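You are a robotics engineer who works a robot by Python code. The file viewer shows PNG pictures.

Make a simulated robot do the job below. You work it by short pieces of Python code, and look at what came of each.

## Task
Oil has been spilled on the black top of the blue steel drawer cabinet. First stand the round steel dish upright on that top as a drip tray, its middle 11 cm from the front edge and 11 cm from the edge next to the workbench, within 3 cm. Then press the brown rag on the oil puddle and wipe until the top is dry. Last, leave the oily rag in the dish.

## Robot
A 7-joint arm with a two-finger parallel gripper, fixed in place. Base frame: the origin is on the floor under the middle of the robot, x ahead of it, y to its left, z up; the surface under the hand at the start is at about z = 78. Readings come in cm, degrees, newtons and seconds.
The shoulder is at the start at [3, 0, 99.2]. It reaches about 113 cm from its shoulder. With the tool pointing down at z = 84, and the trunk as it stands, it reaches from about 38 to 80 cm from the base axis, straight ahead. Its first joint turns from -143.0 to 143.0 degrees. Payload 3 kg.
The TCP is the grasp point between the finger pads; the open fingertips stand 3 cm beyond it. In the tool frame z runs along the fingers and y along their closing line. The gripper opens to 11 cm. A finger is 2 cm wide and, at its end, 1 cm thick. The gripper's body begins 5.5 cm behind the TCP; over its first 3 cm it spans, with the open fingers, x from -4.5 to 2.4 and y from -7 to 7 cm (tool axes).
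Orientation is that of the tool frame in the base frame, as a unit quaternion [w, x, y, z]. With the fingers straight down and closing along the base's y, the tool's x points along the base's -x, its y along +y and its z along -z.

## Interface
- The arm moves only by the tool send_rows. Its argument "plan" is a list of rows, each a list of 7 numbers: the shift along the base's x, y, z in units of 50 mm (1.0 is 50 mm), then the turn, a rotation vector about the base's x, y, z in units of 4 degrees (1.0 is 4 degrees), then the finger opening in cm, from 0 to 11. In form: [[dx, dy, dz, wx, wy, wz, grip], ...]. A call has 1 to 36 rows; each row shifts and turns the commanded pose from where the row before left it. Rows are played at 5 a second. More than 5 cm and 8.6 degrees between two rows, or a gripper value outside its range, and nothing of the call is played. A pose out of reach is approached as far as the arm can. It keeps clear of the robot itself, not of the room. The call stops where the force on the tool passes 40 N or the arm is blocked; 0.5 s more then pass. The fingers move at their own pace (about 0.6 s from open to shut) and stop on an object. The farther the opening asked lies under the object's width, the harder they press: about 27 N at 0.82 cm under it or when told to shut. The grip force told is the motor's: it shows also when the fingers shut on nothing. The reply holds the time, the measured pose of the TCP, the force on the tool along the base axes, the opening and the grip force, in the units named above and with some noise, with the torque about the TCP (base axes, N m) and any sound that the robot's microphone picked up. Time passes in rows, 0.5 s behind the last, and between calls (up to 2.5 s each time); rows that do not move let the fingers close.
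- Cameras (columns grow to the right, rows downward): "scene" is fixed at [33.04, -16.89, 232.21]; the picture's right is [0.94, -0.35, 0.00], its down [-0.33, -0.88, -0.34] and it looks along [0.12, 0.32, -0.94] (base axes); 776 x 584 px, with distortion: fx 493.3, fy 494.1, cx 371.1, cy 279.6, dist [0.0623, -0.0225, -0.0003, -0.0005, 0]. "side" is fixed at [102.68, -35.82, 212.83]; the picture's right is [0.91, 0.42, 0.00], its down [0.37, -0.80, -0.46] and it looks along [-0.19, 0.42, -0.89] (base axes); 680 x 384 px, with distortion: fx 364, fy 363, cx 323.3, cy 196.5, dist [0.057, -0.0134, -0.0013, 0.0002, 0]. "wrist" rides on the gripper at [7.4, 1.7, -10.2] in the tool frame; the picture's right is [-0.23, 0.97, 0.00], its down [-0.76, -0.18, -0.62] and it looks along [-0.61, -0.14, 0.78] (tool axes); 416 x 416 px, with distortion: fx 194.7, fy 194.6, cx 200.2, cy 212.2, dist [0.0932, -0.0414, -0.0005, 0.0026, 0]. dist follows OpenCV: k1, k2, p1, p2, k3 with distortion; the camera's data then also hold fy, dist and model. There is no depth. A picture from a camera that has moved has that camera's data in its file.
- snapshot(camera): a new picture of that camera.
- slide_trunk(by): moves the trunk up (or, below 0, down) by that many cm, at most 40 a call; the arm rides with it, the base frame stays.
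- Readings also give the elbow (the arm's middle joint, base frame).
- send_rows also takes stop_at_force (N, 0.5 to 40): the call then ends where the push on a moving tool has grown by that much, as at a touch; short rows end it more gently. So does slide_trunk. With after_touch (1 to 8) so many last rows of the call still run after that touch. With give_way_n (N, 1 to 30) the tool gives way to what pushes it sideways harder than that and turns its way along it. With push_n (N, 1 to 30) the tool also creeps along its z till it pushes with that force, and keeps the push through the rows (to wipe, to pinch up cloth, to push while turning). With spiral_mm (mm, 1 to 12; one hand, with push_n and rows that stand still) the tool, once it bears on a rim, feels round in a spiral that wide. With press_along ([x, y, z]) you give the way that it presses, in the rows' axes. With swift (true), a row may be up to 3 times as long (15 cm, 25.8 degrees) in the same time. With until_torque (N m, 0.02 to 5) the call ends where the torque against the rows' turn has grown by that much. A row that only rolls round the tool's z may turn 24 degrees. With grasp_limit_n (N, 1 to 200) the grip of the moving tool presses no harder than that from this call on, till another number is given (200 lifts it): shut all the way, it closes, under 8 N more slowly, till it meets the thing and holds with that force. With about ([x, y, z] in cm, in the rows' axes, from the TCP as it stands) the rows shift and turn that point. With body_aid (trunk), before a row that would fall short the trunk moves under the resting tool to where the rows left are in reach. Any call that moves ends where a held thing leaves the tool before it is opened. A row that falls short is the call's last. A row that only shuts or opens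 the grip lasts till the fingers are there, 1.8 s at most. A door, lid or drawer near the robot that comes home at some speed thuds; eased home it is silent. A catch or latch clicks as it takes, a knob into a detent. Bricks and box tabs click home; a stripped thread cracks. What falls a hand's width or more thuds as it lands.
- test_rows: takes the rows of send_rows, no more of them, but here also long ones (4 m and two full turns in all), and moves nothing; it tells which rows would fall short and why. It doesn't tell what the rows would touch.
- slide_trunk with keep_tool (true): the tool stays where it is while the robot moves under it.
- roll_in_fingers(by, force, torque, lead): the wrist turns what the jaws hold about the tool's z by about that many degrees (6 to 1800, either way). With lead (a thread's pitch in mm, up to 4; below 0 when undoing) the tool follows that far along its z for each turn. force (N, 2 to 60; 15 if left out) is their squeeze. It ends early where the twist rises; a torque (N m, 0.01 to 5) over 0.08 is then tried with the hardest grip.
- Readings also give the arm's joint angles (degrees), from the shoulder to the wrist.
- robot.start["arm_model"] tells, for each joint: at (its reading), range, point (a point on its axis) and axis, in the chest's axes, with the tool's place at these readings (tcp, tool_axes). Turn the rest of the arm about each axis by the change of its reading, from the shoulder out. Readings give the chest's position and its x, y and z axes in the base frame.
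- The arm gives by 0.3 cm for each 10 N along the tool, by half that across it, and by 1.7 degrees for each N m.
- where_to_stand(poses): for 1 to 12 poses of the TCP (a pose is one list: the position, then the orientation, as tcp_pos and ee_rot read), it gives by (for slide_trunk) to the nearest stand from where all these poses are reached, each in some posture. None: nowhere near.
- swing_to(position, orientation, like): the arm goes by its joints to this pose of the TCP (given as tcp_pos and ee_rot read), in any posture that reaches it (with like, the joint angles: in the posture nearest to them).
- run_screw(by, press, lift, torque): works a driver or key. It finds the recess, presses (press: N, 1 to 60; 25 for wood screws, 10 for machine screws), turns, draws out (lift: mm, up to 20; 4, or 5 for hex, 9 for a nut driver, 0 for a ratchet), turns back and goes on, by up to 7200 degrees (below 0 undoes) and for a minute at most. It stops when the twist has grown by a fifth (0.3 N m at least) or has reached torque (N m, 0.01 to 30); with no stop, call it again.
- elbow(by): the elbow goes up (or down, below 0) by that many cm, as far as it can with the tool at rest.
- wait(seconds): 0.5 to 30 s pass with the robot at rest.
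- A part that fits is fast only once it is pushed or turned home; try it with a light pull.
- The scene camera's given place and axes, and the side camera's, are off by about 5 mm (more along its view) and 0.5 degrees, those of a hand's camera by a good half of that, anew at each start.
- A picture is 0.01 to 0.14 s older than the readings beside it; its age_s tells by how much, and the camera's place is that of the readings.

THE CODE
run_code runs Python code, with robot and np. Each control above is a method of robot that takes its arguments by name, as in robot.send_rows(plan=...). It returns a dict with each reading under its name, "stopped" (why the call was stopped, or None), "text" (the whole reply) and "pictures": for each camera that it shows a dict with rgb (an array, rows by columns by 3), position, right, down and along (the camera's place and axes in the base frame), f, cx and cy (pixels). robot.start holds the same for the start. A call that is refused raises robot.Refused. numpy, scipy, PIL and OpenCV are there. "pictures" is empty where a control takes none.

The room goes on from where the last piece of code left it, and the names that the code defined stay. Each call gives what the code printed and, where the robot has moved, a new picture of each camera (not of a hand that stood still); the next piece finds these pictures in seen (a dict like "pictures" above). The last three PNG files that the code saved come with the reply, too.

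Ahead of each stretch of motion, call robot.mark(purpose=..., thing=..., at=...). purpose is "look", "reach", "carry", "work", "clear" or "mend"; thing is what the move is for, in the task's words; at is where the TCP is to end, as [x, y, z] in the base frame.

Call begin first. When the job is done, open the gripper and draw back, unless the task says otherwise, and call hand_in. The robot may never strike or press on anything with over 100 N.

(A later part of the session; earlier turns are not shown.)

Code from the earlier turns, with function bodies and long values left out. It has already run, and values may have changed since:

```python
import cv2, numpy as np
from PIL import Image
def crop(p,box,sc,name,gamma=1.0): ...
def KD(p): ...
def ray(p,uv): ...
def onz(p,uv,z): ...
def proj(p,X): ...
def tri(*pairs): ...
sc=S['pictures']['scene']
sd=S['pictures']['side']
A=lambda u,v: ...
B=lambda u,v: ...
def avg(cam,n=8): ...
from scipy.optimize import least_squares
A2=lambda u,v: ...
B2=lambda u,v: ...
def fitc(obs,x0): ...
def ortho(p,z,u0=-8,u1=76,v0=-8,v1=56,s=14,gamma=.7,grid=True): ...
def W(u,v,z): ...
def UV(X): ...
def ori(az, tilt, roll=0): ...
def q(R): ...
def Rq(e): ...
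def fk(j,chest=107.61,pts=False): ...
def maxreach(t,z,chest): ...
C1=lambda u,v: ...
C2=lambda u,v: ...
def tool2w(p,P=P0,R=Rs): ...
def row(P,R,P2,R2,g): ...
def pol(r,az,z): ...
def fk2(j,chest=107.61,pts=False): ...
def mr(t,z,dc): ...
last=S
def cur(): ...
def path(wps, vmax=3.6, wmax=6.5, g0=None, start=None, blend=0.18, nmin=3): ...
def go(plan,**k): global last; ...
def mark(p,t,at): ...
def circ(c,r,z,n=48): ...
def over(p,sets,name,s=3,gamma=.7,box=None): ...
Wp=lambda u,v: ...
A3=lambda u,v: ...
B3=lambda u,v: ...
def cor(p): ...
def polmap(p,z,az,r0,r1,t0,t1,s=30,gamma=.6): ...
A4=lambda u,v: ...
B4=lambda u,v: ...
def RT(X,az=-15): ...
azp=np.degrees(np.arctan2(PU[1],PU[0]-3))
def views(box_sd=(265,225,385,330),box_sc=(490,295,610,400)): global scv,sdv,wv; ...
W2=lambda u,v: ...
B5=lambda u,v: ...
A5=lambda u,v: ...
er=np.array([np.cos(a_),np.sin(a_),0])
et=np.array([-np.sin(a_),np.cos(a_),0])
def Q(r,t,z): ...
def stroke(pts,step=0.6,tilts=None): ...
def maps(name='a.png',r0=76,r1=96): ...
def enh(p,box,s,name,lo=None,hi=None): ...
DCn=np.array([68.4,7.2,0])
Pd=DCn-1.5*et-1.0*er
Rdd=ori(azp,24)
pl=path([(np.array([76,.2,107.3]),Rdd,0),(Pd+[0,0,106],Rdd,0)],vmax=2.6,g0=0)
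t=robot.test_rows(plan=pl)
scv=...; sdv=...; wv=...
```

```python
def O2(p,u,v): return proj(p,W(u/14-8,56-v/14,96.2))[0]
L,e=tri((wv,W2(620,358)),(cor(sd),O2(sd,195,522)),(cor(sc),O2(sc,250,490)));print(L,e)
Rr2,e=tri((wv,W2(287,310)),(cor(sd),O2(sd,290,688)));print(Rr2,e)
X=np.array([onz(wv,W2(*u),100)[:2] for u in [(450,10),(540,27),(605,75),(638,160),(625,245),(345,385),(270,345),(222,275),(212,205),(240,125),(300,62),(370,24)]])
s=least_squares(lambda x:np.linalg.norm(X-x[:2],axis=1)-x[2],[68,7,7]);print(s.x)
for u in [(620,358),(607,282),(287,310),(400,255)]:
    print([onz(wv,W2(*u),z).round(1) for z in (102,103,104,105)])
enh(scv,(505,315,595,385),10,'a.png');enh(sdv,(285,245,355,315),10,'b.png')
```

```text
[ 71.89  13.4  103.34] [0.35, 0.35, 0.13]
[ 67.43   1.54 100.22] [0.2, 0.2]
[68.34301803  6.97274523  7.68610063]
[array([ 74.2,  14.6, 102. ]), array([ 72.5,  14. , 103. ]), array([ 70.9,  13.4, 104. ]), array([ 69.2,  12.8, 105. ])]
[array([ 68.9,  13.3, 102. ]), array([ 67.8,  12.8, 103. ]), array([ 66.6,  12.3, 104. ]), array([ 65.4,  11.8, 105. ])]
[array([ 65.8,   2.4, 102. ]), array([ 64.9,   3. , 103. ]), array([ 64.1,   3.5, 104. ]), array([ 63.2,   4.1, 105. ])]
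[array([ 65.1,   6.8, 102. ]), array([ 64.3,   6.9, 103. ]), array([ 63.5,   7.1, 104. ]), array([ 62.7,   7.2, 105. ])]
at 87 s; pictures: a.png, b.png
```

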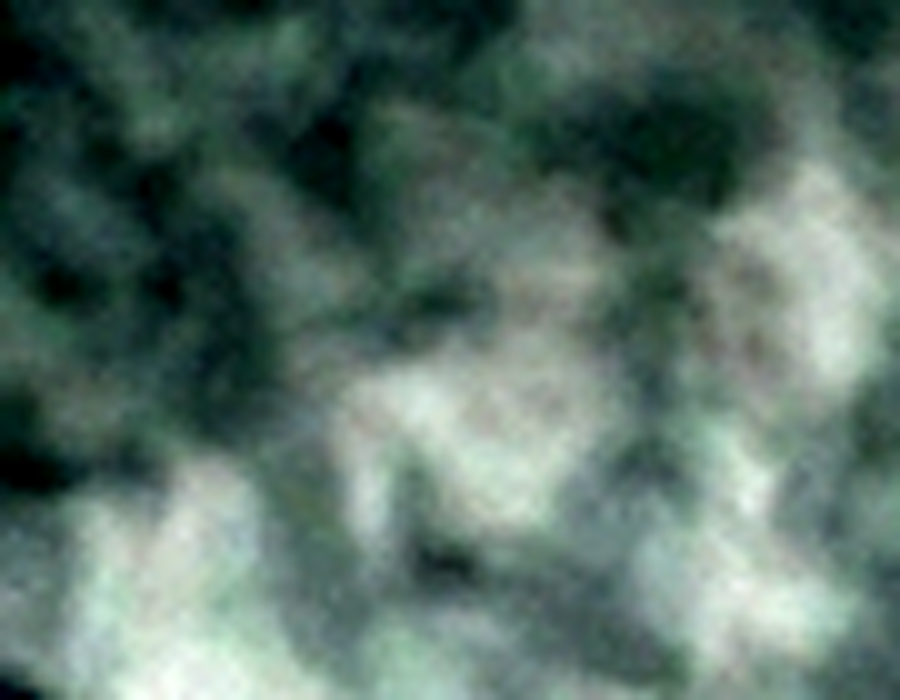

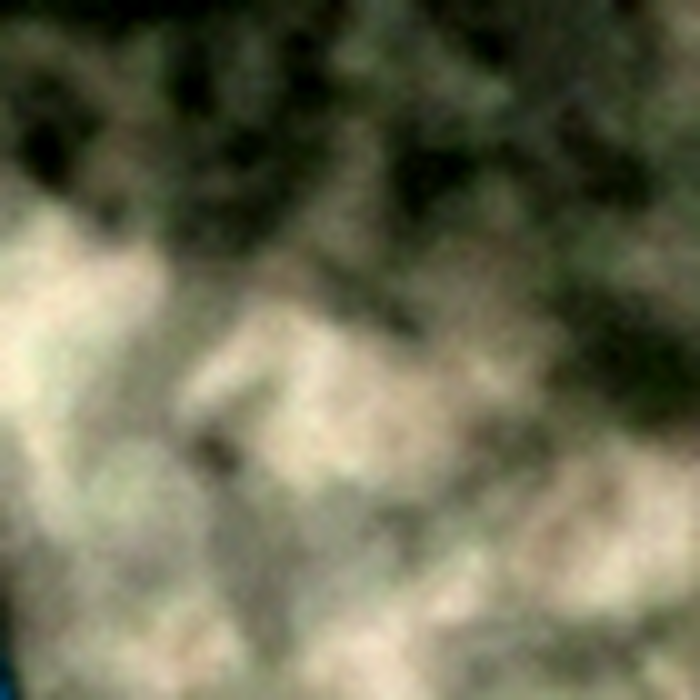

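```python
P,R,g=cur()
Pl=np.array([P[0]-1.2,P[1]-.6,100.3])
mark('carry','oily rag',Pl)
go(path([(Pl+[0,0,3.8],R,0),(Pl,R,0)],vmax=1.2,g0=0),stop_at_force=4)
wv=avg('wrist',4);over(wv,[(circ([68.35,7.0],7.65,99.9),(255,0,0))],'a.png',s=2)
```

```text
time: 90.4
tcp_pos: [66.13, 5.19, 100.76]
ee_rot: [0.206, 0.042, 0.978, -0.008]
contact_force: [-0.1, -0.6, 2.9]
wrist_torque: [-0.03, -0.01, 0.0]
grip_width: 0.39
finger_force: 15.8
joint angles: [-3.1, 12.3, -4.3, 24.3, 2.8, 7.4, 12.2]
elbow: [40.4, 5.41, 140.13]
joints allow a turn about the tool's z of: [190.0, -220.0]
trunk travel left (down, up): [-37.1, 11.9]
chest position: [0.02, 0.01, 107.62]
chest axes: [[1.0, 0.0, -0.0004], [0.0, 1.0, 0.0], [0.0004, 0.0, 1.0]]
stopped in row 8: the force on the tool changed by as much as was asked; the commanded pose now lies on the row's line, as far along as the tool got
at 90 s; pictures: scene, wrist, side, a.png
```

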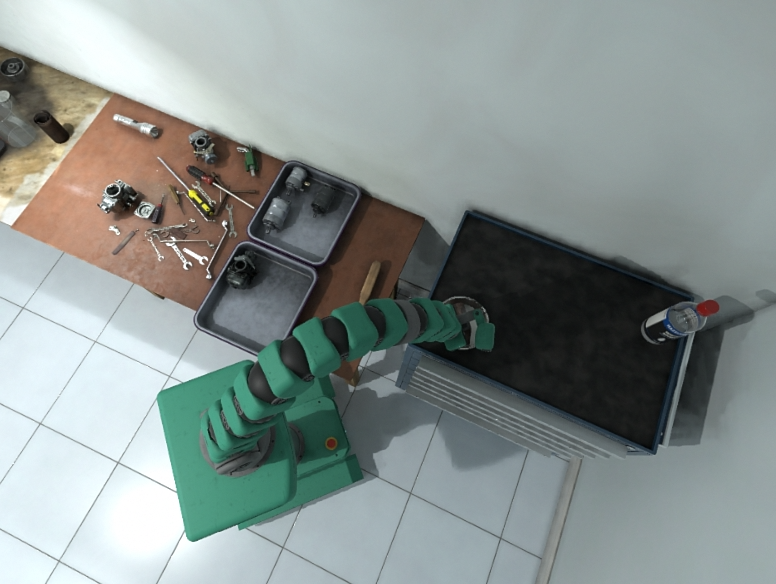

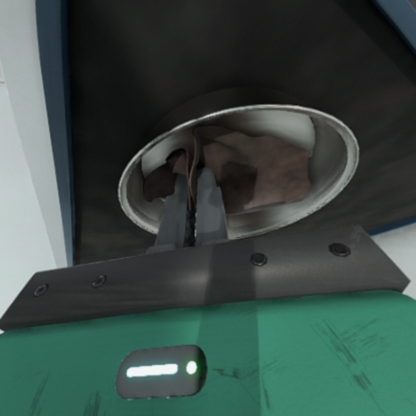

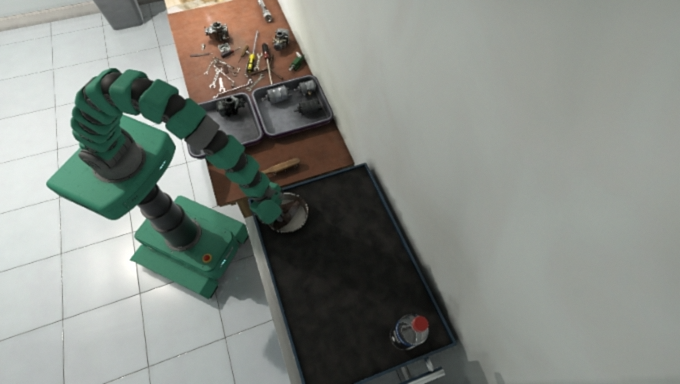

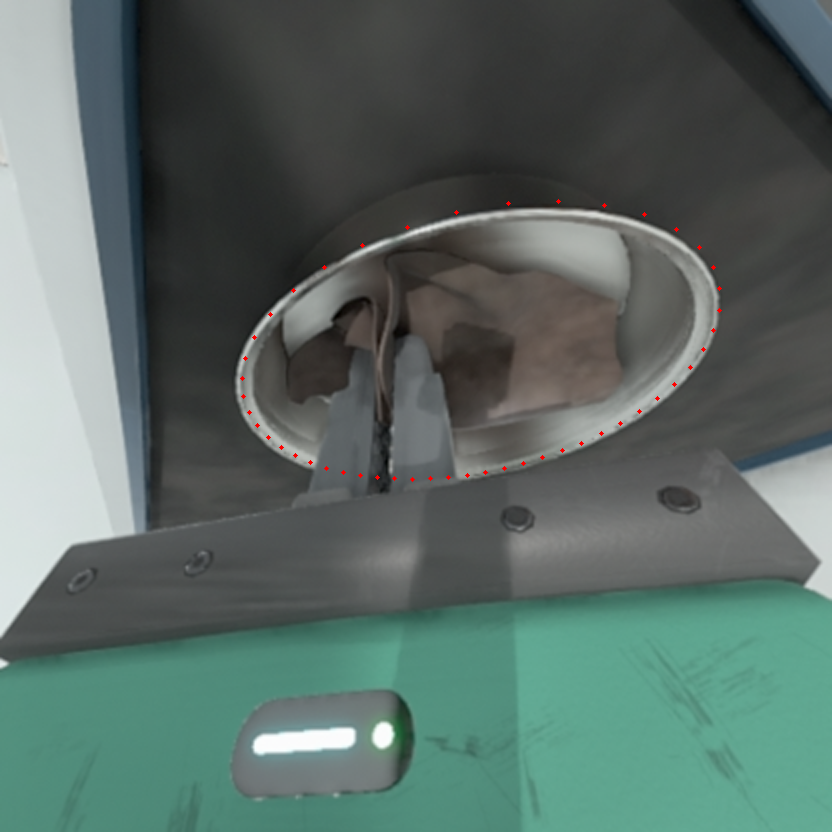

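```python
P,R,g=cur()
Pe=P+[-4,0,17]
mark('clear','oily rag',Pe)
pl=[[0,0,0,0,0,0,3.0]]+path([(P+[-1.3,0,4.5],R,3.2),(Pe,R,8)],vmax=2.6,g0=3.0)
print(robot.test_rows(plan=pl)['text'])
go(pl)
wv=avg('wrist',6);over(wv,[(circ([68.35,7.0],7.65,99.9),(255,0,0))],'a.png',s=2)
sdv=avg('side',8);scv=avg('scene',8)
Image.fromarray(ortho(scv,96.7,gamma=.6)).save('b.png');Image.fromarray(ortho(sdv,96.7,gamma=.6)).save('c.png')
```

```text
every row is in reach
time: 93.1
tcp_pos: [62.06, 5.12, 117.73]
ee_rot: [0.206, 0.043, 0.978, -0.006]
contact_force: [-0.5, 0.2, 0.0]
wrist_torque: [0.02, 0.01, -0.01]
grip_width: 7.99
finger_force: 0.0
joint angles: [-3.6, 6.7, -3.5, 22.7, 2.5, 15.1, 11.0]
elbow: [31.32, 4.63, 150.34]
joints allow a turn about the tool's z of: [180.0, -210.0]
trunk travel left (down, up): [-37.1, 11.9]
chest position: [0.03, 0.01, 107.62]
chest axes: [[1.0, 0.0, -0.0006], [0.0, 1.0, 0.0], [0.0006, 0.0, 1.0]]
at 93 s; pictures: scene, wrist, side, a.png, b.png, c.png
```

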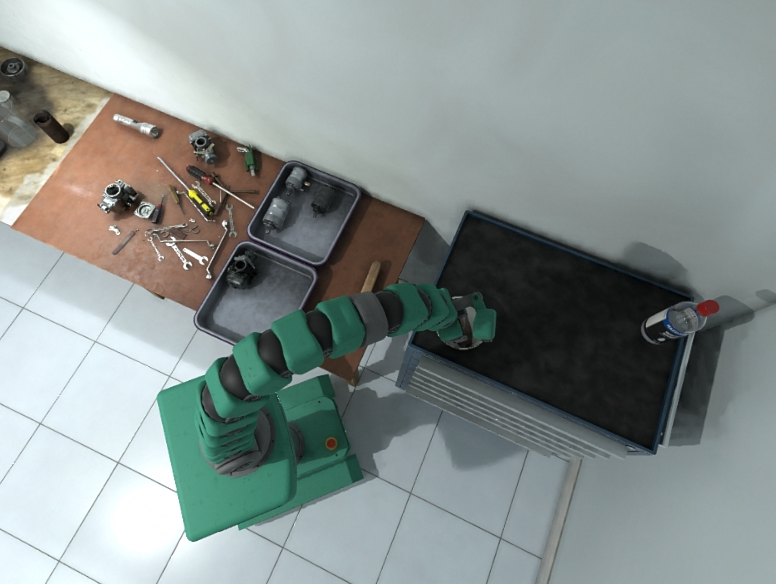

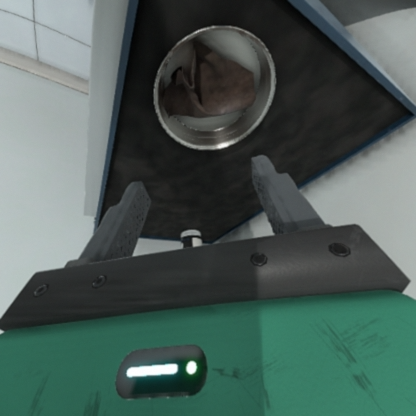

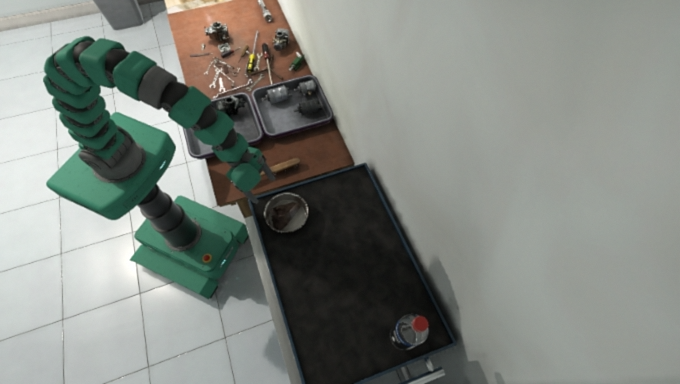

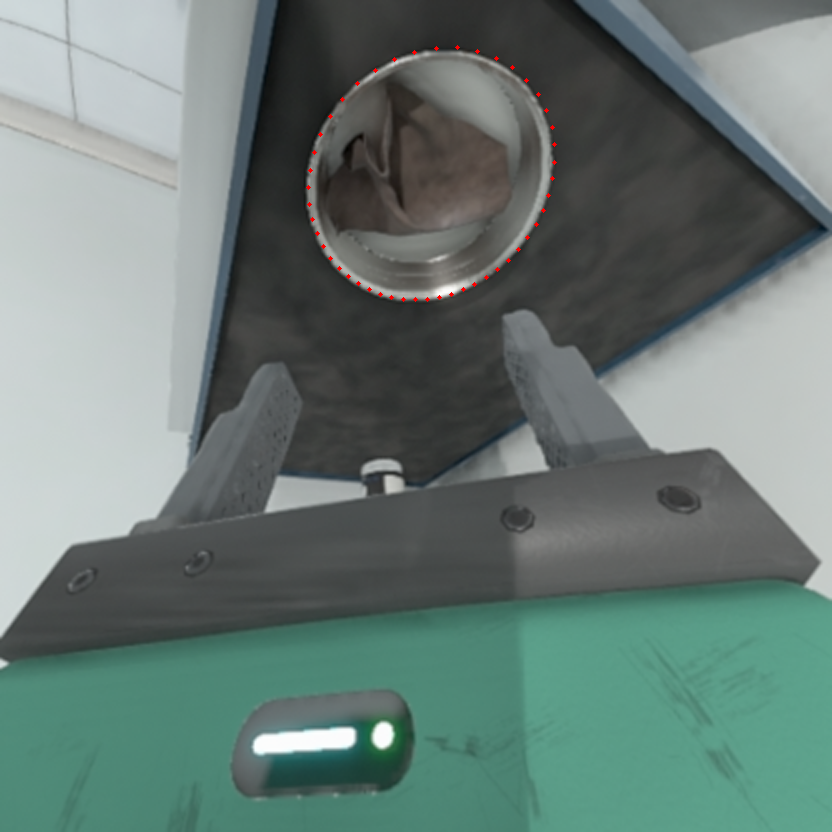

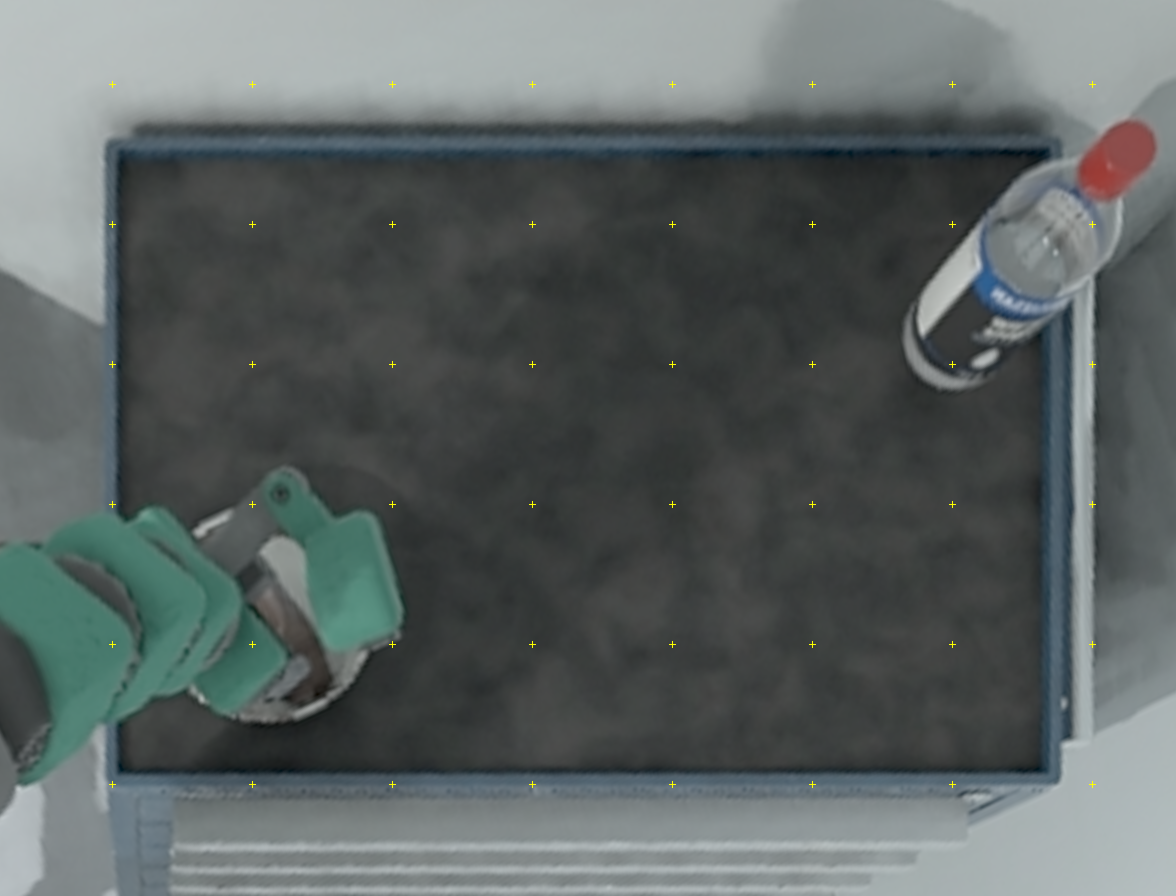

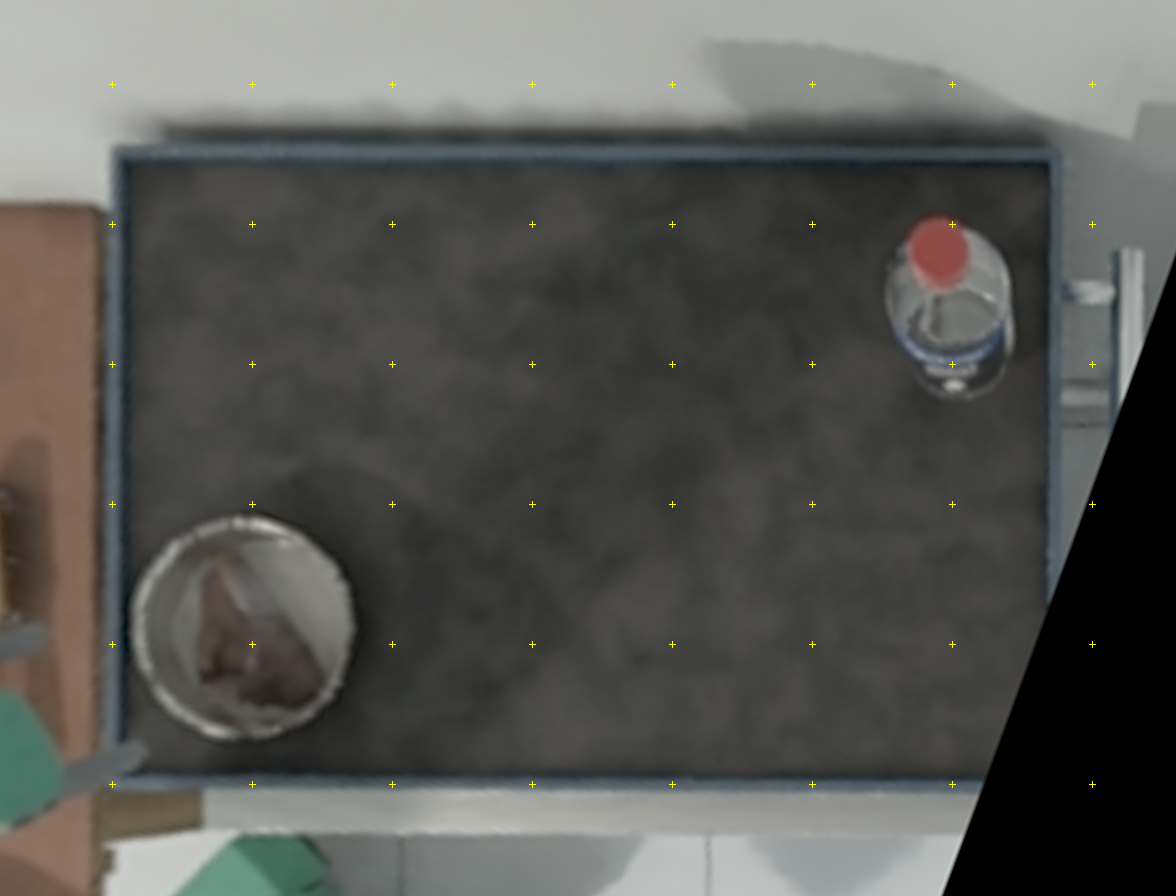

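Request:
hand_in()

```text
Handed in.
```

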